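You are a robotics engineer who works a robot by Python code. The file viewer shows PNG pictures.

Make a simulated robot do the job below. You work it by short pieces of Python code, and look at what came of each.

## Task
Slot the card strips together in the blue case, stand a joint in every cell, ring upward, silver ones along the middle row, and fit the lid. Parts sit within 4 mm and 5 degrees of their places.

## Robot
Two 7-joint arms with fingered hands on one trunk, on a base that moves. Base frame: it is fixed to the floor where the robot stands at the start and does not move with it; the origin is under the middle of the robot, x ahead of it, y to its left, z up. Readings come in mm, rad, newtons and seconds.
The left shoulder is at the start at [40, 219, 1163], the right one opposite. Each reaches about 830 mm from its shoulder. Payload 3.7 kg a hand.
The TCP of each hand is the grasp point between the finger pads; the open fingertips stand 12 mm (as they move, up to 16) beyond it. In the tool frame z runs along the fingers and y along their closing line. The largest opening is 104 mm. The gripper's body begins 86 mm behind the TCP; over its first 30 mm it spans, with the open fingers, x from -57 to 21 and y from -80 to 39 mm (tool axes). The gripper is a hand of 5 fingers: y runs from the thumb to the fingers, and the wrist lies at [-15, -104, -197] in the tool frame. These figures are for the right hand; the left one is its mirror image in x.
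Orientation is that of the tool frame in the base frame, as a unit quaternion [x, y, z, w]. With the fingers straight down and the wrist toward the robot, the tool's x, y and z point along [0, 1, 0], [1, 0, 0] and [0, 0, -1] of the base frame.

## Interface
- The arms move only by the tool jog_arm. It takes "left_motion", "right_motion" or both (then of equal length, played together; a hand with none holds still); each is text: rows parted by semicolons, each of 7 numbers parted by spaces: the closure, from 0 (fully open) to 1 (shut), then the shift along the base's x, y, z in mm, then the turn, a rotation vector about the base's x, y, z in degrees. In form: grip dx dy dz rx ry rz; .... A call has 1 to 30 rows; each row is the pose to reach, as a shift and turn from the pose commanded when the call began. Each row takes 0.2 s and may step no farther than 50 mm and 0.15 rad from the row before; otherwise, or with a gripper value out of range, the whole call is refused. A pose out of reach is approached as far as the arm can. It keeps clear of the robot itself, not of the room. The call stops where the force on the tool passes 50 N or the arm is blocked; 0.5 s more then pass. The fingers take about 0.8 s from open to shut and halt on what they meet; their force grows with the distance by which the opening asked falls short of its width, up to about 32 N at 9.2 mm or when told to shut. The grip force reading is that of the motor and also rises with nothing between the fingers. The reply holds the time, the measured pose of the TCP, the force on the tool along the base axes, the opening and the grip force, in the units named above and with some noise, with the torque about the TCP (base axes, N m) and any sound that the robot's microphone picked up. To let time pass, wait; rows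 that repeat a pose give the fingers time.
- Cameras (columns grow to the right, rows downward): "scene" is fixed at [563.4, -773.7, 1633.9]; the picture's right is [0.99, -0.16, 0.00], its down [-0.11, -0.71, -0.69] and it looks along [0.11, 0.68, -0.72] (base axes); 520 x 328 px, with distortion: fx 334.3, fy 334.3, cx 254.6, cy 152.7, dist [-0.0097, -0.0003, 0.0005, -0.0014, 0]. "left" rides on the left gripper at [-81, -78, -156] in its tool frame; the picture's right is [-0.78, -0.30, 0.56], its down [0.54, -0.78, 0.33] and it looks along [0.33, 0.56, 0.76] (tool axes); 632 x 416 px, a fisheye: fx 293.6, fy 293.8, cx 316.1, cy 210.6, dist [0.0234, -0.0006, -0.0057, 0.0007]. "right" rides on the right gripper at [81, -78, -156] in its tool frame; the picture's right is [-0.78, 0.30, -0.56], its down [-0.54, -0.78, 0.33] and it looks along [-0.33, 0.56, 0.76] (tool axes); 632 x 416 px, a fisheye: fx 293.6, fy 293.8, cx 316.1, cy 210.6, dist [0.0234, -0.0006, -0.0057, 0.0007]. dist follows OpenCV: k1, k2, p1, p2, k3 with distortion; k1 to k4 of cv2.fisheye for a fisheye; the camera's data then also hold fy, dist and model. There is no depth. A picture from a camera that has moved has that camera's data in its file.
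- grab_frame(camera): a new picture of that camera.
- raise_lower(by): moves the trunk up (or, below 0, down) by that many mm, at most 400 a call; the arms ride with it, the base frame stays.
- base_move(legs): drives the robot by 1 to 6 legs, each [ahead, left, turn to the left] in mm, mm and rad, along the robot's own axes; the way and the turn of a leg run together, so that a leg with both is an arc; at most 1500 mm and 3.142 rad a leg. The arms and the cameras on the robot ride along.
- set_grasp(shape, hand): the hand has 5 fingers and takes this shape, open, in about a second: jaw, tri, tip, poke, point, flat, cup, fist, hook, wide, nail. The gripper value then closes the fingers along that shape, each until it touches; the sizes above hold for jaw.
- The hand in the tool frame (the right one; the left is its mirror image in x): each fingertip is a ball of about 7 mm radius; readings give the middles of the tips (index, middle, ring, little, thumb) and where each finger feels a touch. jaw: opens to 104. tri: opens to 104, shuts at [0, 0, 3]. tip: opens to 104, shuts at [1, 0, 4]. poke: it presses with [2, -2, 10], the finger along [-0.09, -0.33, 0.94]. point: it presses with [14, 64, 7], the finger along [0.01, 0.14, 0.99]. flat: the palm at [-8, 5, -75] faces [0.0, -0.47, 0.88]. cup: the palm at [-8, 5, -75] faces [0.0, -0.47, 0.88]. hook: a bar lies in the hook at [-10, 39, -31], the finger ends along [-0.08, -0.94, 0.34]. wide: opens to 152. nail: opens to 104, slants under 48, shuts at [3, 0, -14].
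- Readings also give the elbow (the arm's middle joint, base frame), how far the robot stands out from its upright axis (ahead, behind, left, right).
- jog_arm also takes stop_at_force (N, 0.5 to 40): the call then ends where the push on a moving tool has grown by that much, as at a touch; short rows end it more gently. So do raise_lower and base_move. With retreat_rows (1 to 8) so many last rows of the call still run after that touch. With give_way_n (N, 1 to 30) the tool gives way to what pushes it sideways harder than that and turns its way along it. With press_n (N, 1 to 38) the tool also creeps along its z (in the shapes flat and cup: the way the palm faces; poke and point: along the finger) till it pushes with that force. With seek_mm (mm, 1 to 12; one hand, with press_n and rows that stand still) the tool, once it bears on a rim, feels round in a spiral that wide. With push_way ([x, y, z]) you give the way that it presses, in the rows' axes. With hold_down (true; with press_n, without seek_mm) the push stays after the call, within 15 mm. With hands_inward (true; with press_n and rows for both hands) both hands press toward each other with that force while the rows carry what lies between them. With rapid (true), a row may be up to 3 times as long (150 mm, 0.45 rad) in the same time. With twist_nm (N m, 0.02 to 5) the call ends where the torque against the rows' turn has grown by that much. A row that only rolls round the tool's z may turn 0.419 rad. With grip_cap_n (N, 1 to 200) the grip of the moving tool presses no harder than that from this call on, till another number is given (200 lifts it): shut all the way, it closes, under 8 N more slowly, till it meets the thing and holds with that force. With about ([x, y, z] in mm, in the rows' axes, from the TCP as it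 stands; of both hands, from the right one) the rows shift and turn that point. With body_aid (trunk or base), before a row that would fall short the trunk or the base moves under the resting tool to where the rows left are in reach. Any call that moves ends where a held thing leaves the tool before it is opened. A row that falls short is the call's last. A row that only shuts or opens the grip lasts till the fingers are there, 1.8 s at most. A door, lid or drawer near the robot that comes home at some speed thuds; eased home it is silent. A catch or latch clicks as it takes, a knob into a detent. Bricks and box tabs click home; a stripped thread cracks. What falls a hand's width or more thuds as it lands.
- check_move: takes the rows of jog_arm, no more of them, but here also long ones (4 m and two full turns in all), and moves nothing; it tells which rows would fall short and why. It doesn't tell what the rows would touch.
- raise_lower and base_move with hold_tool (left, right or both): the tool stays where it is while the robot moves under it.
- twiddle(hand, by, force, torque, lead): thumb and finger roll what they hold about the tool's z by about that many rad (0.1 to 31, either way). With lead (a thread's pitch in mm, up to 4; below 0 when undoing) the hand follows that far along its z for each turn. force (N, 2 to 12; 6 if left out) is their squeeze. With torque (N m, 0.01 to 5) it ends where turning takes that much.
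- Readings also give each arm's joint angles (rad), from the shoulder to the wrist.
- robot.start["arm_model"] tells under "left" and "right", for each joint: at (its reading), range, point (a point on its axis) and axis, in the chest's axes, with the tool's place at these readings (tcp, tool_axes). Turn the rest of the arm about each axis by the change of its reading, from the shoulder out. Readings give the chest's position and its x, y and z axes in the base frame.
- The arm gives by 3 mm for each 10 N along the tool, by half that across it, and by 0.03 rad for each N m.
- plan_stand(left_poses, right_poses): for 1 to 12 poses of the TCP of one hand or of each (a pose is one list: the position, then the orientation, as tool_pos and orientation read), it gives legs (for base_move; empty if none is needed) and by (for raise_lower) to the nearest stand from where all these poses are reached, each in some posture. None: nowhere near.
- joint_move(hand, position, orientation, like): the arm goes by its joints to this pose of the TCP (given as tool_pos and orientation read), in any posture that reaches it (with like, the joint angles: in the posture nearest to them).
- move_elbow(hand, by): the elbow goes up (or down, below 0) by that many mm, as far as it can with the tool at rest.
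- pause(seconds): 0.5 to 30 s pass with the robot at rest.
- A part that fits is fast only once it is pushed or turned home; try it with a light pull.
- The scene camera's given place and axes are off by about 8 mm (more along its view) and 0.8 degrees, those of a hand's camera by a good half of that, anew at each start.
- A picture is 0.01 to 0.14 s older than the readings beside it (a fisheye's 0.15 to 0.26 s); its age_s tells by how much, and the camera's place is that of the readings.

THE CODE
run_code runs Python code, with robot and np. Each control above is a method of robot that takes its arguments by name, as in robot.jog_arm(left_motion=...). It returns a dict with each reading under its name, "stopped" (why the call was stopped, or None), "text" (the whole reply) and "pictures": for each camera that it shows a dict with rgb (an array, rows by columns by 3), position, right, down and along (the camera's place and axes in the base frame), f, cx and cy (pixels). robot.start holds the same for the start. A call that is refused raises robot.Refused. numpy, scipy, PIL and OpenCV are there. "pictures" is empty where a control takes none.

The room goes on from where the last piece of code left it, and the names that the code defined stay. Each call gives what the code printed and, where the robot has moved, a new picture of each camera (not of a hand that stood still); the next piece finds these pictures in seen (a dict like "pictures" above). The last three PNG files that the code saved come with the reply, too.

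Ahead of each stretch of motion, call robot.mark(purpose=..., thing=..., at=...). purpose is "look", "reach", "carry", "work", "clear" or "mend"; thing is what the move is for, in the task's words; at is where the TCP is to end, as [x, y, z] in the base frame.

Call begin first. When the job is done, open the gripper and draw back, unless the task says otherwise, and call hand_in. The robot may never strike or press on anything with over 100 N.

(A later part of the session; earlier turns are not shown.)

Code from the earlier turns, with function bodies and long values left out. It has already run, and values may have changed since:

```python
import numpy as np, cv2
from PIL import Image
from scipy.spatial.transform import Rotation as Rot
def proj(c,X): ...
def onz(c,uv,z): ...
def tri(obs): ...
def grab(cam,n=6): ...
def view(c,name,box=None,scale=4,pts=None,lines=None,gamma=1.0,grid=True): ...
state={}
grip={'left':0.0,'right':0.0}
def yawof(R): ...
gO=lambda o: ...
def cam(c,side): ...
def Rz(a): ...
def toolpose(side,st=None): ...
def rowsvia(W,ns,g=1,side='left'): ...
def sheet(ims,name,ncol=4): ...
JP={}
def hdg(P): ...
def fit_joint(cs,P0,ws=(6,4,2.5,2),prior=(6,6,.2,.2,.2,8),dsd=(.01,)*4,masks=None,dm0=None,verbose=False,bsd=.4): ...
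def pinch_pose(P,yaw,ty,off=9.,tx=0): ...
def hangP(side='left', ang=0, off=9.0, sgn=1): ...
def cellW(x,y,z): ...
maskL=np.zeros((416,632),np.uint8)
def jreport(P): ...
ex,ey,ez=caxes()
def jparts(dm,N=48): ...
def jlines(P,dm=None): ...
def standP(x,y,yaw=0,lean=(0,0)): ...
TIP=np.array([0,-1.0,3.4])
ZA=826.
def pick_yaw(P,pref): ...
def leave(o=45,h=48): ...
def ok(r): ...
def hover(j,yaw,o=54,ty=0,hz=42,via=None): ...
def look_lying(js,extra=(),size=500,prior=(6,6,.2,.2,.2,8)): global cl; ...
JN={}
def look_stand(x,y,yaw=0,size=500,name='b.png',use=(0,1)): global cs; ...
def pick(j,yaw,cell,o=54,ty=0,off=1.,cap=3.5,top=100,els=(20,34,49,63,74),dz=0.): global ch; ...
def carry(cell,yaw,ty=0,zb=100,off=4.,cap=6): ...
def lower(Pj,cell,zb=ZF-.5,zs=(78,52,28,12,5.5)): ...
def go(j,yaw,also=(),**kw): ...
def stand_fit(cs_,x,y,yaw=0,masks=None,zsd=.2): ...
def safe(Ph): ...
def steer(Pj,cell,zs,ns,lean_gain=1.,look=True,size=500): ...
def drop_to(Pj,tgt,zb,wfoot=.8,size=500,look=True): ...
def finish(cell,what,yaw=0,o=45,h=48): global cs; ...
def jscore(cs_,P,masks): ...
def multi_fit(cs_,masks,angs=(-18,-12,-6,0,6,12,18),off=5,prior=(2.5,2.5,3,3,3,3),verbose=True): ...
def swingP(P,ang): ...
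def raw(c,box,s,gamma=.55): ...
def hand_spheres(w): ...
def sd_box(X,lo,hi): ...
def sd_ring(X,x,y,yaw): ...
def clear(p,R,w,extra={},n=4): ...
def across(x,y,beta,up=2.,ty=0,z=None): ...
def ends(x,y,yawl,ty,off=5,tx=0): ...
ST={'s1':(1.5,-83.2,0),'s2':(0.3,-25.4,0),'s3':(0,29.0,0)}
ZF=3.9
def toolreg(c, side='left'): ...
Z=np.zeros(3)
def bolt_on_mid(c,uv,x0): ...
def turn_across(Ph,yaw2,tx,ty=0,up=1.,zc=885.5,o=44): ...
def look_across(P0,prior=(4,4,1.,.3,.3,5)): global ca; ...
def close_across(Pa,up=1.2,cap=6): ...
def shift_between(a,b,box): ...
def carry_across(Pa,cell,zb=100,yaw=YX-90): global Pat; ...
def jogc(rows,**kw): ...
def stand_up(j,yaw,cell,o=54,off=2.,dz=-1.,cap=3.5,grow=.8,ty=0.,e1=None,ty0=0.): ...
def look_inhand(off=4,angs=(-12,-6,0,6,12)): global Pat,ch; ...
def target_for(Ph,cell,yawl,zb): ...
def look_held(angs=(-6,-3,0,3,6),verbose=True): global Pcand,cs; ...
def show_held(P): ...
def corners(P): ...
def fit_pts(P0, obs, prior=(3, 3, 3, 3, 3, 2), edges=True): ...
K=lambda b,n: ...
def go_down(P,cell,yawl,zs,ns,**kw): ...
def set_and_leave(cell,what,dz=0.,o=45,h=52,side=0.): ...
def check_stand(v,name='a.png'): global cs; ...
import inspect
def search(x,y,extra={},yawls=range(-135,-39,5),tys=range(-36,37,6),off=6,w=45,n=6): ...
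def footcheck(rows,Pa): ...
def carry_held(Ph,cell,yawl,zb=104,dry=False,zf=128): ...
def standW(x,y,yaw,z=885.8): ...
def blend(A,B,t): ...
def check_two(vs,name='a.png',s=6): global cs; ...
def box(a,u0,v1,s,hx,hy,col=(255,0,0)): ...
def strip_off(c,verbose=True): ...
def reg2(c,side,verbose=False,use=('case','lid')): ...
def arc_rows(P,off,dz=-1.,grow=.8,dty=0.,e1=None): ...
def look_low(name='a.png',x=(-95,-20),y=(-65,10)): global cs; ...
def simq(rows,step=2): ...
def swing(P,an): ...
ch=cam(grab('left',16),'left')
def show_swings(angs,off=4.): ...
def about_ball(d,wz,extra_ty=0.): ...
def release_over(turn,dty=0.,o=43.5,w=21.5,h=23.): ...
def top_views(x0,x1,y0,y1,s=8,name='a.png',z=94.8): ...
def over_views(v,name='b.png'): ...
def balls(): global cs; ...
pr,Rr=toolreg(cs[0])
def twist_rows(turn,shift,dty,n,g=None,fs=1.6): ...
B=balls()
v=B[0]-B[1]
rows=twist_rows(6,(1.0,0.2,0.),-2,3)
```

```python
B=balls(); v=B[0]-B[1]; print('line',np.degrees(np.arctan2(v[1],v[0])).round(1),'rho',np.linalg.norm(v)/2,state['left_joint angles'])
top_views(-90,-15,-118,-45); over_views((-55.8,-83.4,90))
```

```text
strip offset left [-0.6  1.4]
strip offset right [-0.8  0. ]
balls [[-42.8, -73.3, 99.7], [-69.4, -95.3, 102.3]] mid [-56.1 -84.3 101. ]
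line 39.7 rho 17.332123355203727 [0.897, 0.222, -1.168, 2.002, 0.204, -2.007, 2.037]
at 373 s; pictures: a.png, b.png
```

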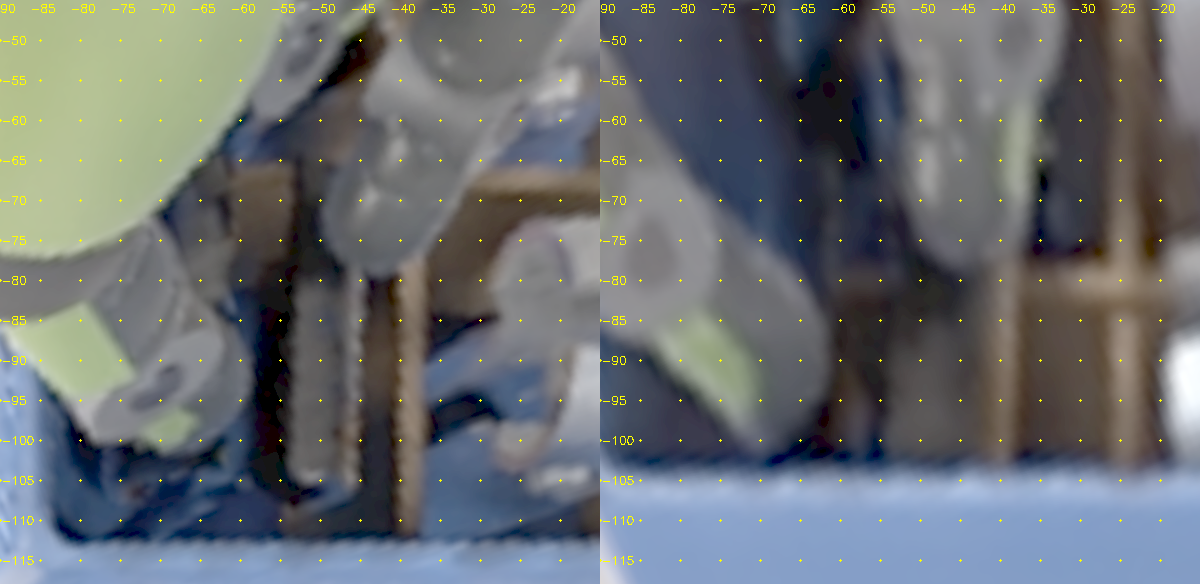

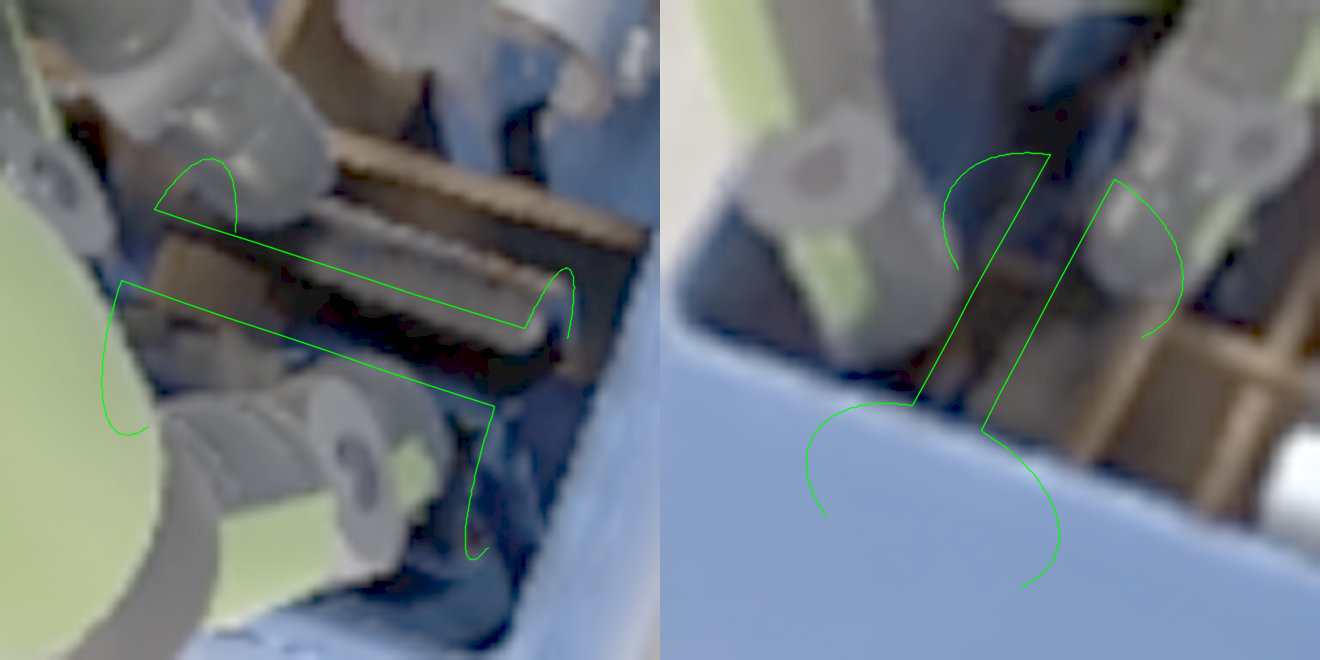

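```python
ST['cA']=(-56.6,-83.9,88.5)
p,R=toolpose('left'); robot.mark(purpose='clear',thing='black joint',at=[float(a) for a in p+[0,0,48]])
g=grip['left']
rows=[(g,*about_ball([0,0,5],0)),(g,*about_ball([0,0,14],-1)),(gO(30),*about_ball([4,4,30],-6,4)),(gO(40),*about_ball([10,14,46],-11,9))]
jogc(rows,settle=.4)
cs=[reg2(grab('left',20),'left'),reg2(grab('right',16),'right')]
top_views(-90,90,-115,60,s=4.3)
csn=cam(grab('scene',20),'scene'); view(csn,'b.png',(285,45,350,105),14,gamma=.6)
view(cs[0],'c.png',(40,40,200,200),6,gamma=.6)
```

```text
left p [ 649.38 -182.34  954.28] yaw 16.54 z-axis [0.049, -0.242, -0.969] F [0.3, 0.5, -0.3] M [0.02, 0.02, 0.02] open 38.0 gf 0.1 elbow [572.8, 118.9, 1027.7]
t 374.4 stopped: None {}
  joints [1.107, 0.278, -1.14, 1.99, 0.511, -2.019, 1.85]
strip offset left [-0.2  1.2]
strip offset right [-0.6  0. ]
at 374 s; pictures: scene, left, a.png, b.png, c.png
```

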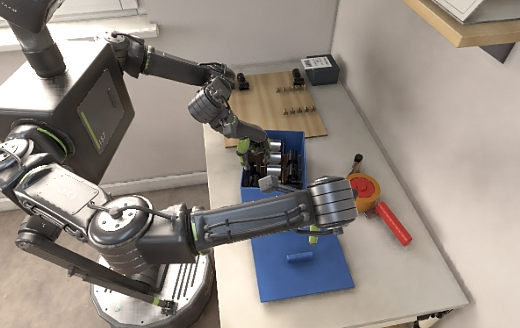

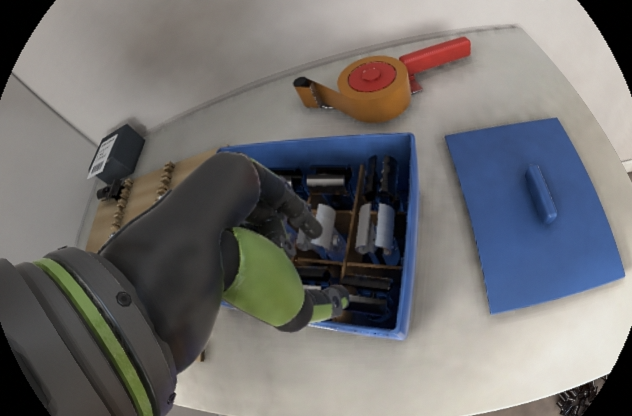

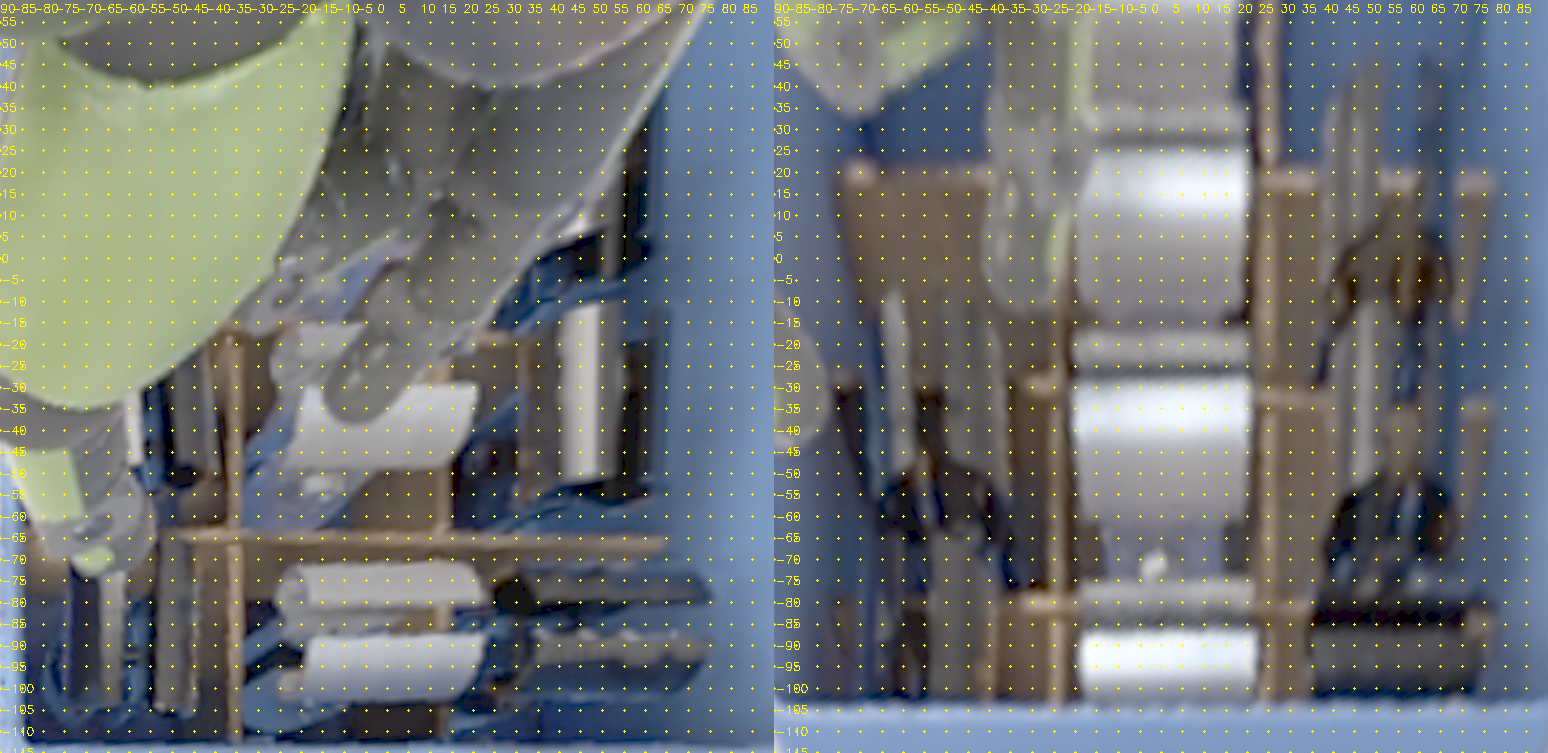

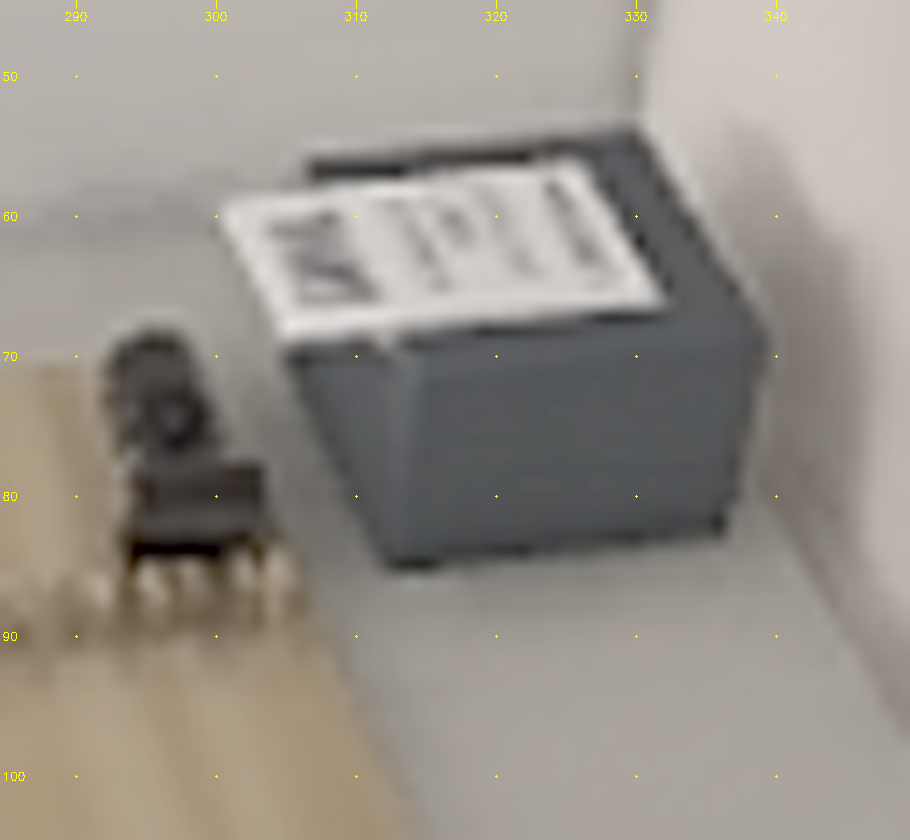

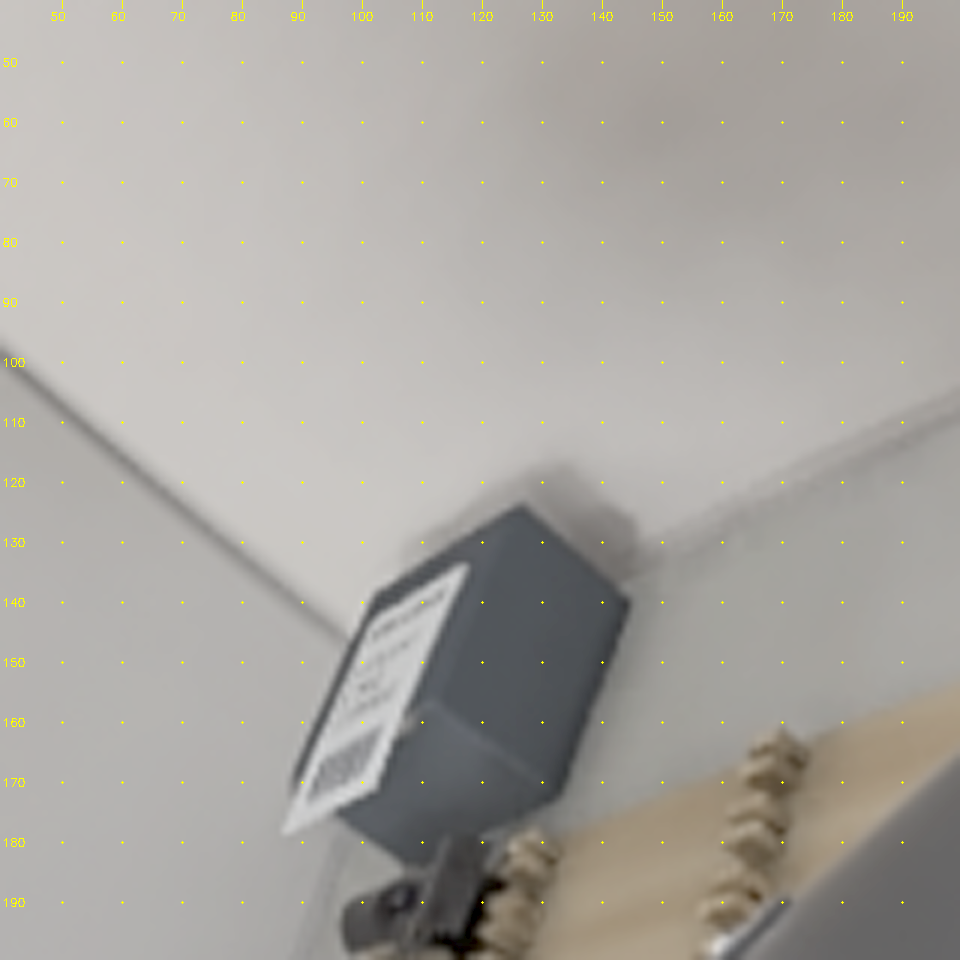

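```python
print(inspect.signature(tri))
ST['s1']=(2.5,-83.3,0); ST['s2']=(.5,-25.3,0)
def tri2(c1,u1,c2,u2):
    A=np.zeros((3,3)); b=np.zeros(3); 
    for c,u in((c1,u1),(c2,u2)):
        d=np.ravel(onz(c,np.array([u],float),800.))-c['position']; d/=np.linalg.norm(d); M=np.eye(3)-np.outer(d,d); A+=M; b+=M@c['position']
    X=np.linalg.solve(A,b); return X.round(1),(proj(c1,X)[0]-u1).round(1),(proj(c2,X)[0]-u2).round(1)
for nm,a,b in(('bottom FL',(312.3,85.2),(133,171.5)),('top FL',(314,69.5),(111.5,157)),('label FL',(304.6,68.6),(102.5,171.5)),('label BL',(300.3,59),(87,178.5)),('top FR',(339.3,68),(126.5,123.5))):
    print(nm,tri2(csn,a,cs[0],b))
P,dm=fit_joint([csn],(np.array([*JP[10][0][:2],ZA]),Rz(hdg(JP[10]))),masks=[None],verbose=True); print(P[0],hdg(P))
```

```text
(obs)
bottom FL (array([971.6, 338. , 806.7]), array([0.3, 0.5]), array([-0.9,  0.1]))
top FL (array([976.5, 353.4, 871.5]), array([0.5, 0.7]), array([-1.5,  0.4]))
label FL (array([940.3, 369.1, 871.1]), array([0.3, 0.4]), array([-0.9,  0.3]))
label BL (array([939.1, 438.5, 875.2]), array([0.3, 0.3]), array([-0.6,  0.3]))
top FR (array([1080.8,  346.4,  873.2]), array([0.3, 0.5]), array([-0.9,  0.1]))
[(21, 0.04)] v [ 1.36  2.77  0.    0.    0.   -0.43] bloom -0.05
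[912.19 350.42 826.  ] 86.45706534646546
at 374 s; pictures: none, as the robot has not moved
```

```python
JP[10]=(np.array([911.,348.5,826.]),Rz(86.7))
o=simq(hover(10,hdg(JP[10])-90,ty=20))
if o[:,2].max()<-.45:
    go(10,hdg(JP[10])-90,ty=20); print(state['left_joint angles'])
```

```text
q4 0.97 q6 range -1.96 -0.88 err 0.0 wrist y max 299.0 end [ 1.14  1.02 -1.16  0.97  0.91 -0.88  0.18]
left p [908.75 347.45 867.99] yaw -3.37 z-axis [0.018, 0.341, -0.94] F [0.4, 0.3, 0.1] M [0.0, 0.01, -0.01] open 53.5 gf 0.0 elbow [510.3, 336.4, 1106.0]
t 378.6 stopped: None {}
[(58, 0.2)] v [-0.86 -0.17 -0.02 -0.01 -0.   -1.4 ] bloom -0.51
10 [910.1 348.3 826. ] 85.3
[1.215, 1.054, -1.318, 1.012, 0.965, -0.85, 0.241]
at 379 s; pictures: scene, left, a.png
```

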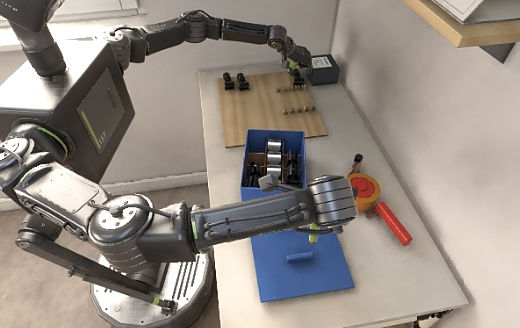

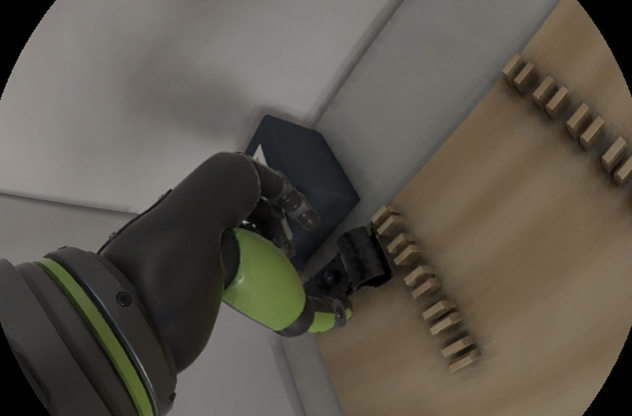

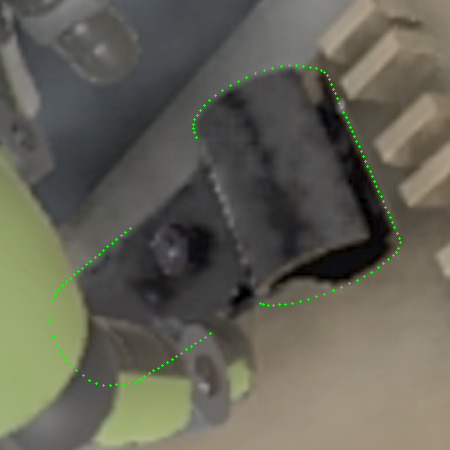

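```python
JP[10]=JN[10]
def pinch_lying(j,yaw,ty,off=1.5,dz=-1.,o=54,cap=3.5):
    W=pinch_pose(JP[j],yaw,ty,off=off); W=(W[0]+[0,0,dz],W[1])
    rows=rowsvia([(W[0]+[0,0,16],W[1]),W],[2,2],g=gO(o)); g,d,w=rows[-1]
    jogc(rows+[(1.0,d,w)],grip_cap_n=cap,settle=0)
    t=state.get('left_touch')
    if not t or t[0] is None or t[4] is None or not 31<state['left_opening']<40.5: raise RuntimeError('grip?')
pinch_lying(10,hdg(JP[10])-90,20)
robot.mark(purpose='carry',thing='black joint',at=[float(a) for a in cellW(-55.3,29,88)])
rows=[(1.0,np.array(d,float),Z) for d in((0,0,6),(-2,2,19),(-6,6,35),(-10,11,51),(-14,14,65),(-19,14,78),(-25,10,90),(-29,6,97))]
jogc(rows,settle=.7)
Ph=look_inhand(3.5,angs=(0,6,12,18,24))
```

```text
left p [916.13 341.35 835.69] yaw -5.14 z-axis [0.051, 0.344, -0.938] F [0.3, -1.7, 9.4] M [0.28, -0.07, -0.07] open 36.3 gf 3.2 elbow [515.0, 328.5, 1089.7]
t 381.0 stopped: None {'left_touch': [[-0.4, 18.6, 3.7], None, [33.5, 20.7, -29.2], None, [0.5, -20.3, 3.3]]}
  joints [1.148, 1.012, -1.316, 0.949, 0.946, -0.745, 0.241]
left p [882.54 349.11 927.33] yaw -4.80 z-axis [0.035, 0.337, -0.941] F [-0.1, 0.4, -1.9] M [-0.01, -0.03, 0.01] open 35.8 gf 3.3 elbow [480.2, 368.6, 1126.9]
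t 383.1 stopped: None {'left_touch': [[-1.5, 18.9, 3.7], None, None, None, [-0.9, -20.5, 2.9]]}
  joints [1.274, 1.196, -1.286, 1.237, 0.981, -0.972, 0.244]
[(0, np.float64(0.8), 15), (6, np.float64(6.4), 19), (12, np.float64(13.5), 42), (18, np.float64(16.6), 42), (24, np.float64(23.2), 22)]
pinch in joint frame [-2.7 -1.2 -0.6] lean (swing, along closing) [16.4 -0.3] ring [882.9 350.5 921.3]
at 383 s; pictures: scene, left, c.png
```

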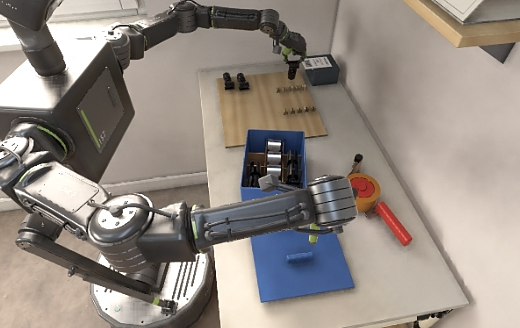

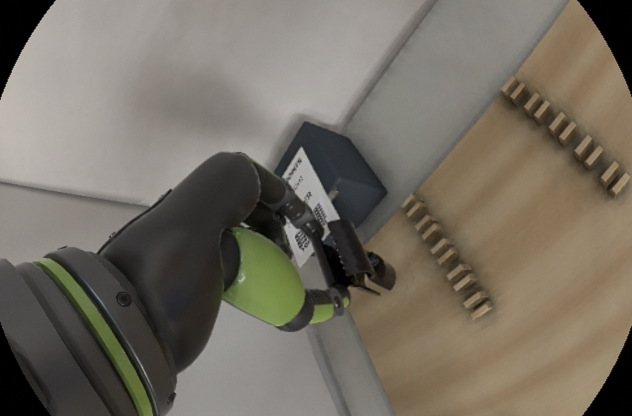

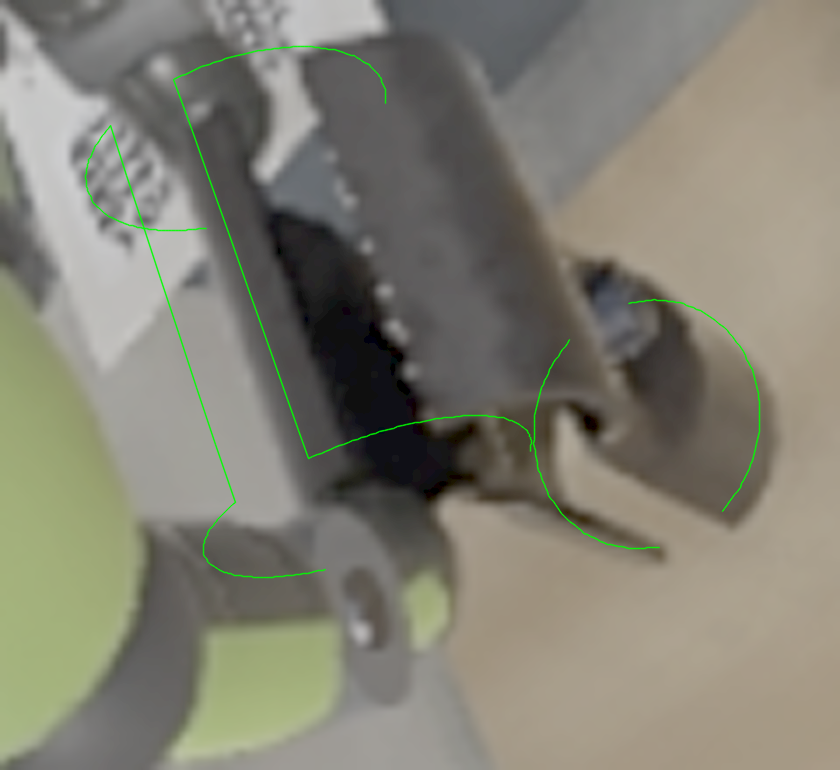

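```python
p,R=toolpose('left'); res=[]
for an in(14,20,26,32):
    for lat in(-7,-9):
        P0=hangP(ang=an,off=3); hx=np.cross(R[:,1],P0[1][:,0]); sg=np.sign(hx@R[:,0]); P0=(P0[0]+hx*sg*lat,P0[1])
        P,dm=fit_joint([ch],P0,ws=(4,3,2,1.5),prior=(2.5,2.5,2.5,3,3,3),masks=[maskL],bsd=.25)
        a=P[1][:,0]; h2=np.cross(R[:,1],[0,0,-1.]); res.append((jscore([ch],P,[maskL]),P)); print(an,lat,round(res[-1][0]),(P[1].T@(p+R@TIP-P[0])).round(1),np.degrees(np.arcsin(a@h2)).round(1))
Ph=max(res,key=lambda r:r[0])[1]
view(ch,'a.png',(285,210,410,320),7,gamma=.5,lines=jlines(Ph),grid=False)
c2=cam(grab('scene',20),'scene'); a=raw(csn,(280,45,350,105),10,.6); b=view(c2,'b.png',(280,45,350,105),10,gamma=.6,lines=jlines(Ph),grid=False); Image.fromarray(np.hstack([a,b])).save('b.png')
```

```text
14 -7 28 [-4.7  1.7 -8.2] 13.8
14 -9 35 [-6.7  1.3 -8.9] 15.0
20 -7 69 [-5.3  0.6 -8.6] 22.3
20 -9 73 [-5.9  1.1 -9.6] 23.0
26 -7 56 [-6.1  0.7 -9.5] 27.3
26 -9 77 [-6.2  0.9 -9.6] 23.3
32 -7 50 [-4.3  0.6 -9.7] 34.7
32 -9 48 [ -4.8   0.5 -10.4] 34.8
at 383 s; pictures: a.png, b.png
```

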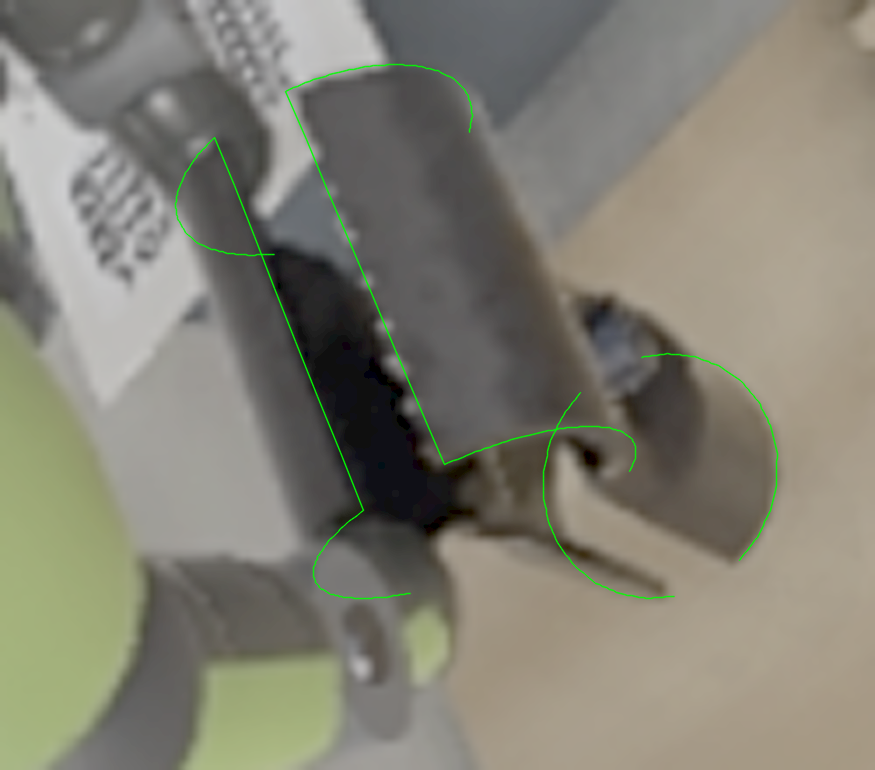

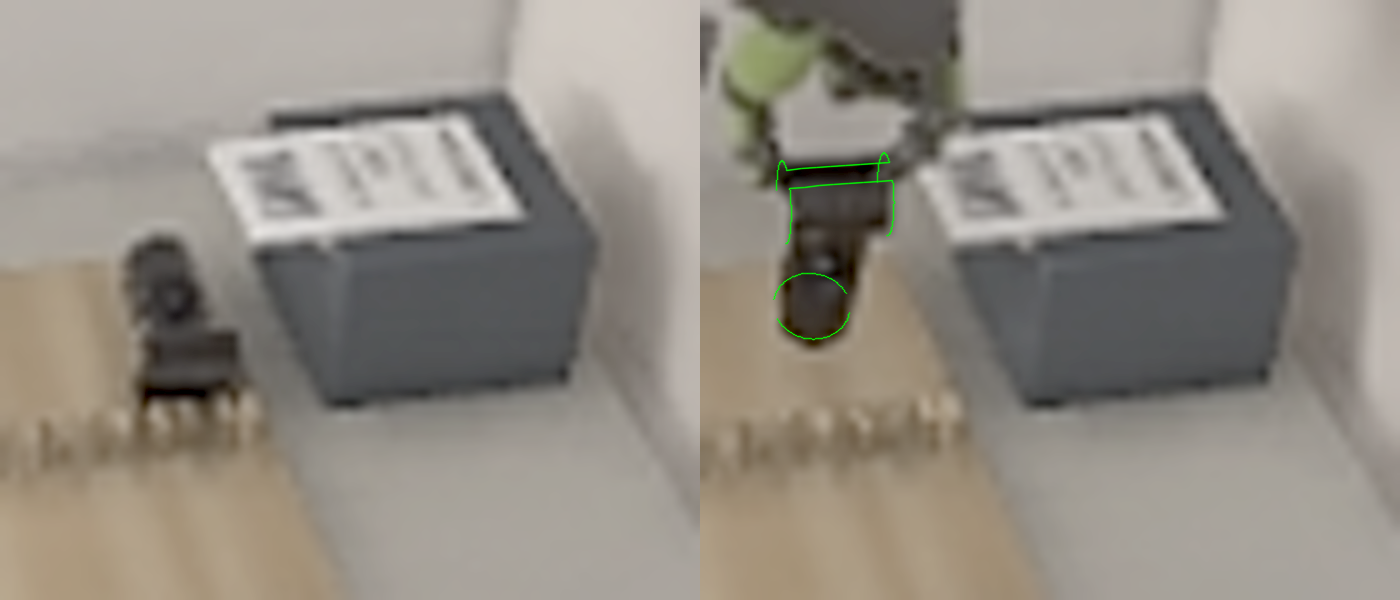

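```python
p,R=toolpose('left'); a=Ph[1][:,0]; b=R[:,1]; n=np.cross(b,a); n*= -np.sign(n[2])
E=Ph[0]+a*76+n*16; lean=np.degrees(np.arccos(-a[2])); print(E,lean)
D=np.array([-14,0,809.8+.3-E[2]]); ax=np.cross(a,[0,0,-1.]); ax/=np.linalg.norm(ax)
robot.mark(purpose='mend',thing='black joint',at=[float(v) for v in p+D])
rows=[(1.0,D*f,Z) for f in(.2,.55,.87,1.)]
for f in(.15,.42,.7,.9,1.):
    Q=Rot.from_rotvec(ax*np.radians(lean*f)); rows.append((1.0,D+E+Q.apply(p-E)-p+[0,0,-.8*f],np.degrees(Q.as_rotvec())))
Pst=(E+D+Q.apply(Ph[0]-E),Q.as_matrix()@Ph[1]); print(Pst[0]); simq(rows)
jogc(rows,settle=.4)
ch=cam(grab('left',12),'left')
Pst,dm=fit_joint([ch],Pst,ws=(4,3,2,1.5),prior=(3,3,1.5,2,2,3),masks=[maskL],bsd=.25); print(Pst[0],np.degrees(Pst[1][:2,0]))
view(ch,'a.png',(285,210,410,320),7,gamma=.5,lines=jlines(Pst),grid=False)
```

```text
[881.86 359.34 838.47] 23.268352863845728
[869.15 375.29 886.1 ]
q4 0.86 q6 range -0.96 -0.83 err 0.0 wrist y max 420.0 end [ 1.14  1.19 -1.13  0.86  1.64 -0.87 -0.25]
left p [873.18 385.63 896.31] yaw -4.83 z-axis [0.007, -0.06, -0.998] F [0.6, 0.1, -0.5] M [-0.04, -0.02, 0.01] open 35.6 gf 3.7 elbow [475.9, 370.6, 1117.0]
t 385.4 stopped: None {'left_touch': [[-0.3, 18.8, 3.7], None, None, None, [-0.4, -20.8, 2.8]]}
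  joints [1.14, 1.201, -1.131, 0.871, 1.646, -0.866, -0.253]
[870.72 376.87 886.13] [0.18 0.44]
at 385 s; pictures: scene, left, a.png
```

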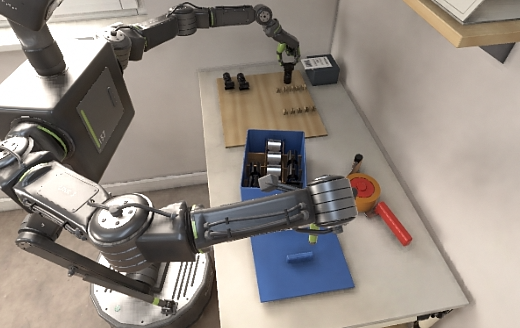

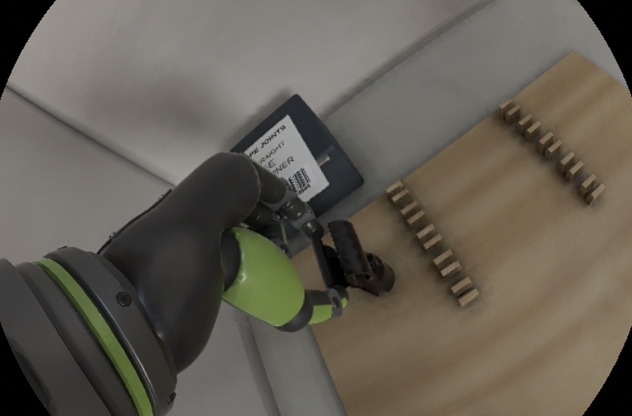

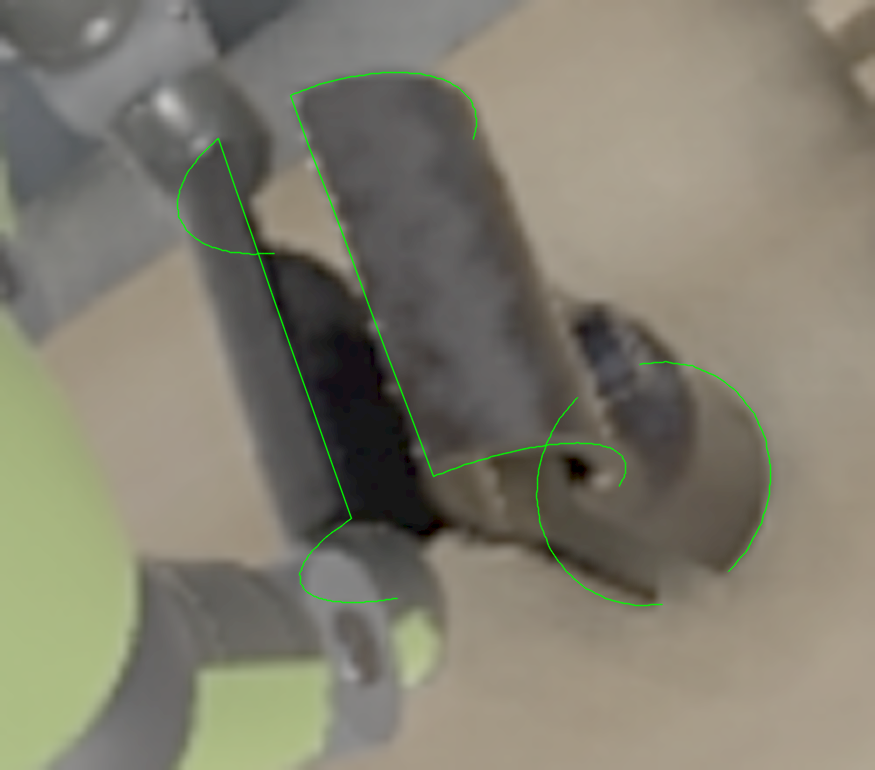

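```python
b=Pst[1][:,1]; yw=np.degrees(np.arctan2(b[1],b[0])); print(yw)
Pst=standW(Pst[0][0],Pst[0][1],yw)
W=pinch_pose(Pst,yawof(toolpose('left')[1]),4.,off=4.)
rows=[(gO(50),Z,Z),(gO(50),Z,Z)]+rowsvia([W],[3],g=gO(50)); g,d,w=rows[-1]
jogc(rows+[(1.0,d,w)],grip_cap_n=6,settle=.2)
Ph=look_inhand(4,angs=(-4,0,4))
```

```text
-5.078884992211241
left p [870.34 375.5  891.7 ] yaw -4.78 z-axis [0.003, 0.07, -0.998] F [0.1, -0.4, -0.1] M [-0.03, 0.01, 0.0] open 36.5 gf 6.3 elbow [470.4, 373.9, 1119.6]
t 388.7 stopped: None {'left_touch': [[-0.1, 19.3, 4.3], None, None, None, [0.0, -20.0, 3.8]]}
  joints [1.155, 1.227, -1.197, 1.028, 1.429, -0.833, -0.058]
[(-4, np.float64(-0.5), 66), (0, np.float64(0.0), 72), (4, np.float64(0.4), 71)]
pinch in joint frame [-3.3 -0.4  1.6] lean (swing, along closing) [0.  0.2] ring [869.9 377.4 885. ]
at 389 s; pictures: scene, left, c.png
```

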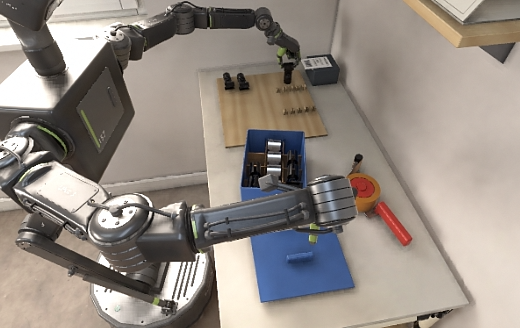

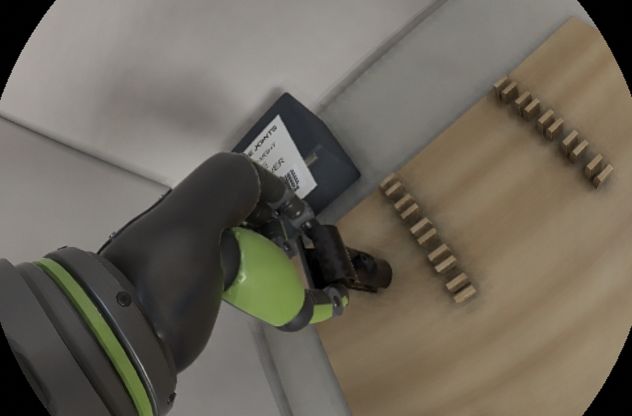

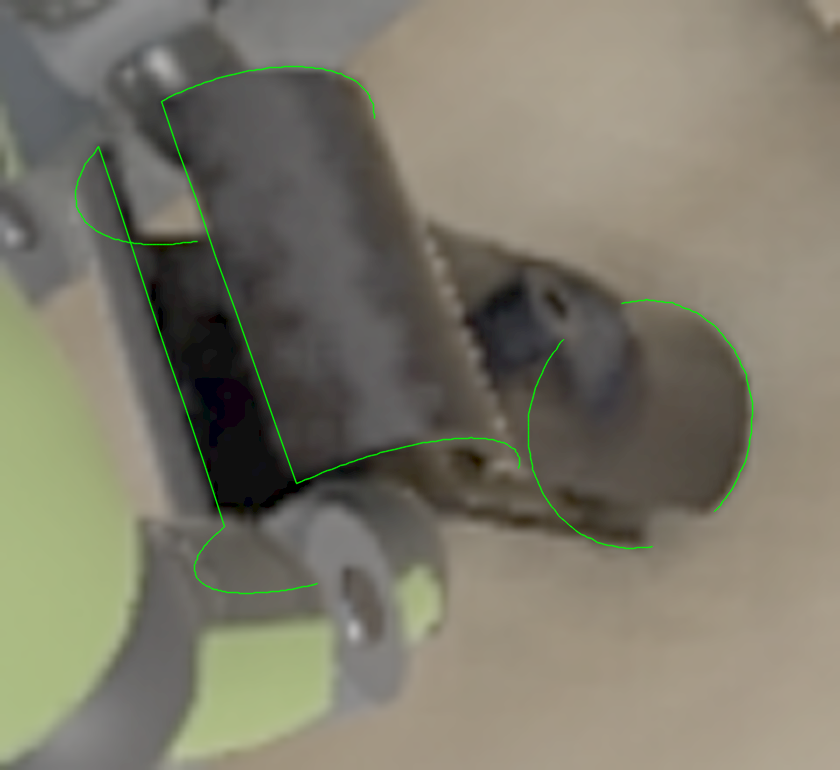

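```python
rows=carry_held(Ph,(-55.3,29.2),-90,zb=116,dry=True); o=simq(rows)
if o[:,2].max()<-.45 and o[:,4].max()<1 and o[:,5].max()<490:
    robot.mark(purpose='carry',thing='black joint',at=[float(a) for a in target_for(Ph,(-55.3,29.2),-90,ZF)[0][0]])
    P=carry_held(Ph,(-55.3,29.2),-90,zb=116)
```

```text
rows 18 foot clearance (15.3, 'wall-x') hand [(-2.1, 'b3', 'index0'), (12.8, 'short54', 'thumb0'), (13.3, 'short0', 'index0')]
q4 1.03 q6 range -1.31 -0.88 err 0.0 wrist y max 385.0 end [ 1.36  0.78 -1.16  1.77  1.78 -1.29 -0.62]
rows 18 foot clearance (15.3, 'wall-x') hand [(-2.1, 'b3', 'index0'), (12.8, 'short54', 'thumb0'), (13.3, 'short0', 'index0')]
left p [ 661.46  -89.24 1003.94] yaw -102.93 z-axis [0.067, -0.011, -0.998] F [-0.3, -0.2, -0.9] M [-0.01, 0.03, 0.02] open 35.4 gf 5.9 elbow [563.6, 269.1, 1124.9]
t 393.5 stopped: None {'left_touch': [[-0.2, 19.5, 4.0], None, None, None, [0.5, -20.4, 3.3]]}
  joints [1.375, 0.789, -1.178, 1.78, 1.789, -1.276, -0.614]
as held:
ring [-55.   28.2 192.8] foot [-55.1  28.  116.8] foot lean x,y deg [-0.  -0.1] ring axis deg -89.6
  pinch in joint frame [-3.3 -1.8  1.9]
[(72, -6, -5.2), (101, -3, -2.4), (100, 0, -0.8), (56, 3, 3.8), (65, 6, 5.6)]
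best:
ring [-55.1  28.3 193.4] foot [-58.4  27.7 117.5] foot lean x,y deg [-2.4 -0.4] ring axis deg -90.1
  pinch in joint frame [-2.7 -1.6  1.9]
at 394 s; pictures: scene, left, a.png
```

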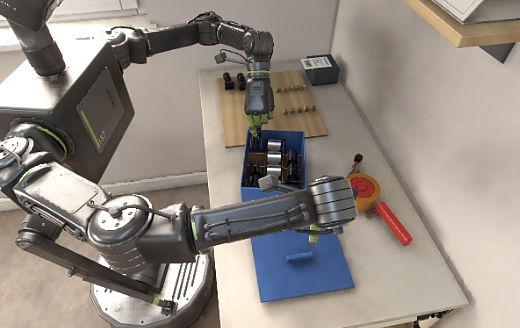

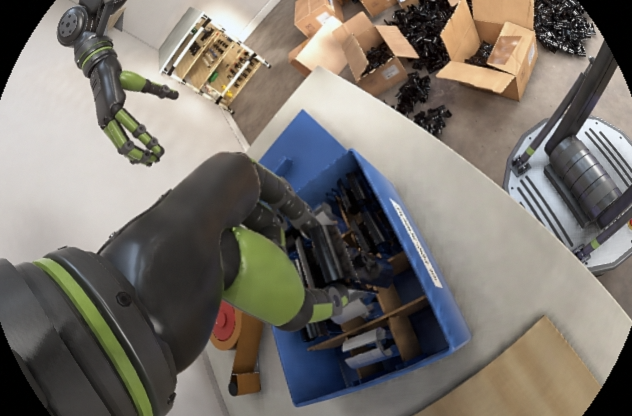

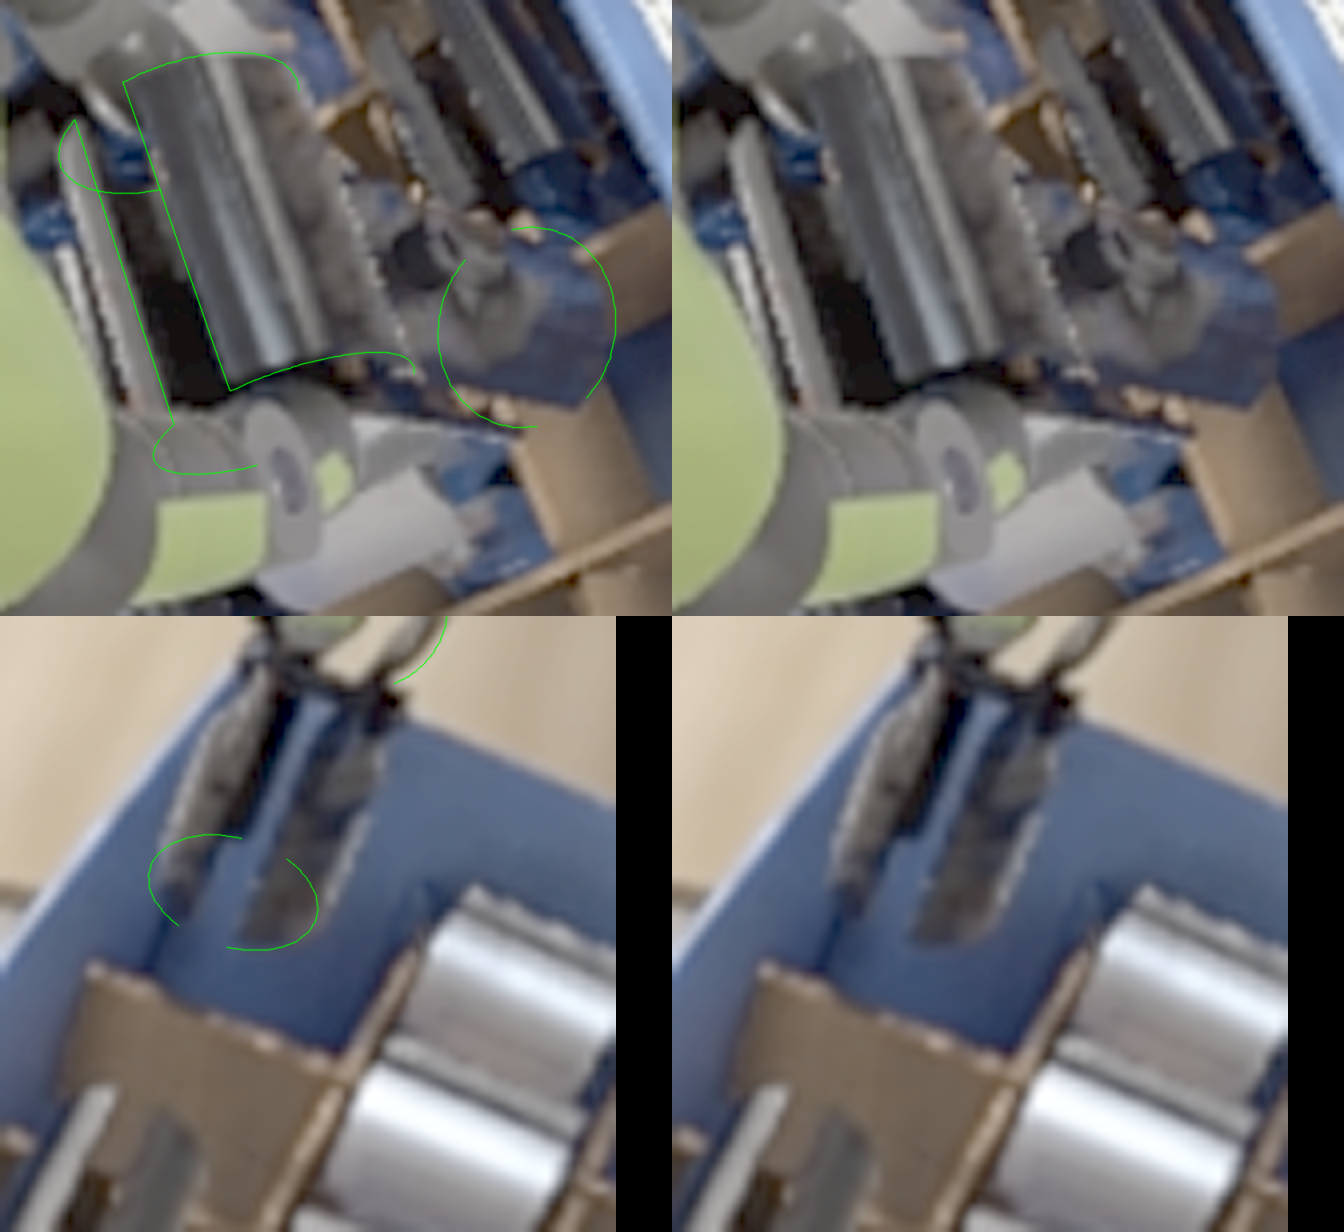

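```python
P=blend(Pcand[0],Pcand[-3],.15)
pr,Rr=toolreg(cs[0]); Pat=(Rr.T@(P[0]-pr),Rr.T@P[1])
d=strip_off(cs[0],False); print(d); P=(P[0]-ex*d[0]-ey*d[1],P[1])
go_down(P,(-55.3,29.4),-90,(72,18),(2,3))
P0=look_low()
Pf,dm=fit_joint(cs,P0,ws=(2,1.5),prior=(1.5,1.5,1,.7,.7,1.5),masks=[maskL,None],bsd=.25); jreport(Pf)
top_views(-90,-15,-55,60,s=7,name='b.png')
```

```text
[-0.88 -0.44]
ball z at the end [-57.9  30.7  96.8]
left p [660.07 -87.66 902.49] yaw -102.87 z-axis [0.089, -0.014, -0.996] F [-0.7, 0.9, -1.2] M [0.01, 0.02, -0.01] open 35.6 gf 5.2 elbow [548.2, 279.1, 1080.4]
t 395.0 stopped: None {'left_touch': [[-0.2, 19.4, 4.7], None, None, None, [-0.1, -20.3, 3.3]]}
  joints [1.213, 0.82, -1.276, 1.801, 1.662, -1.087, -0.702]
strip offset left [-0.4 -0.9]
strip offset right [-0.6  0. ]
ring [-57.4  31.5  93.1] foot [-57.2  31.8  17.1] foot lean x,y deg [0.2 0.2] ring axis deg -90.0
  pinch in joint frame [-1.7  0.4  1.1]
ball mid [[-58.9  31.9  95.9]] reading [[-58.5  31.2  94.8]]
ring [-57.   31.6  93. ] foot [-56.5  31.5  17. ] foot lean x,y deg [ 0.3 -0. ] ring axis deg -89.7
  pinch in joint frame [-1.7  0.4  1.5]
at 395 s; pictures: scene, left, a.png, b.png
```

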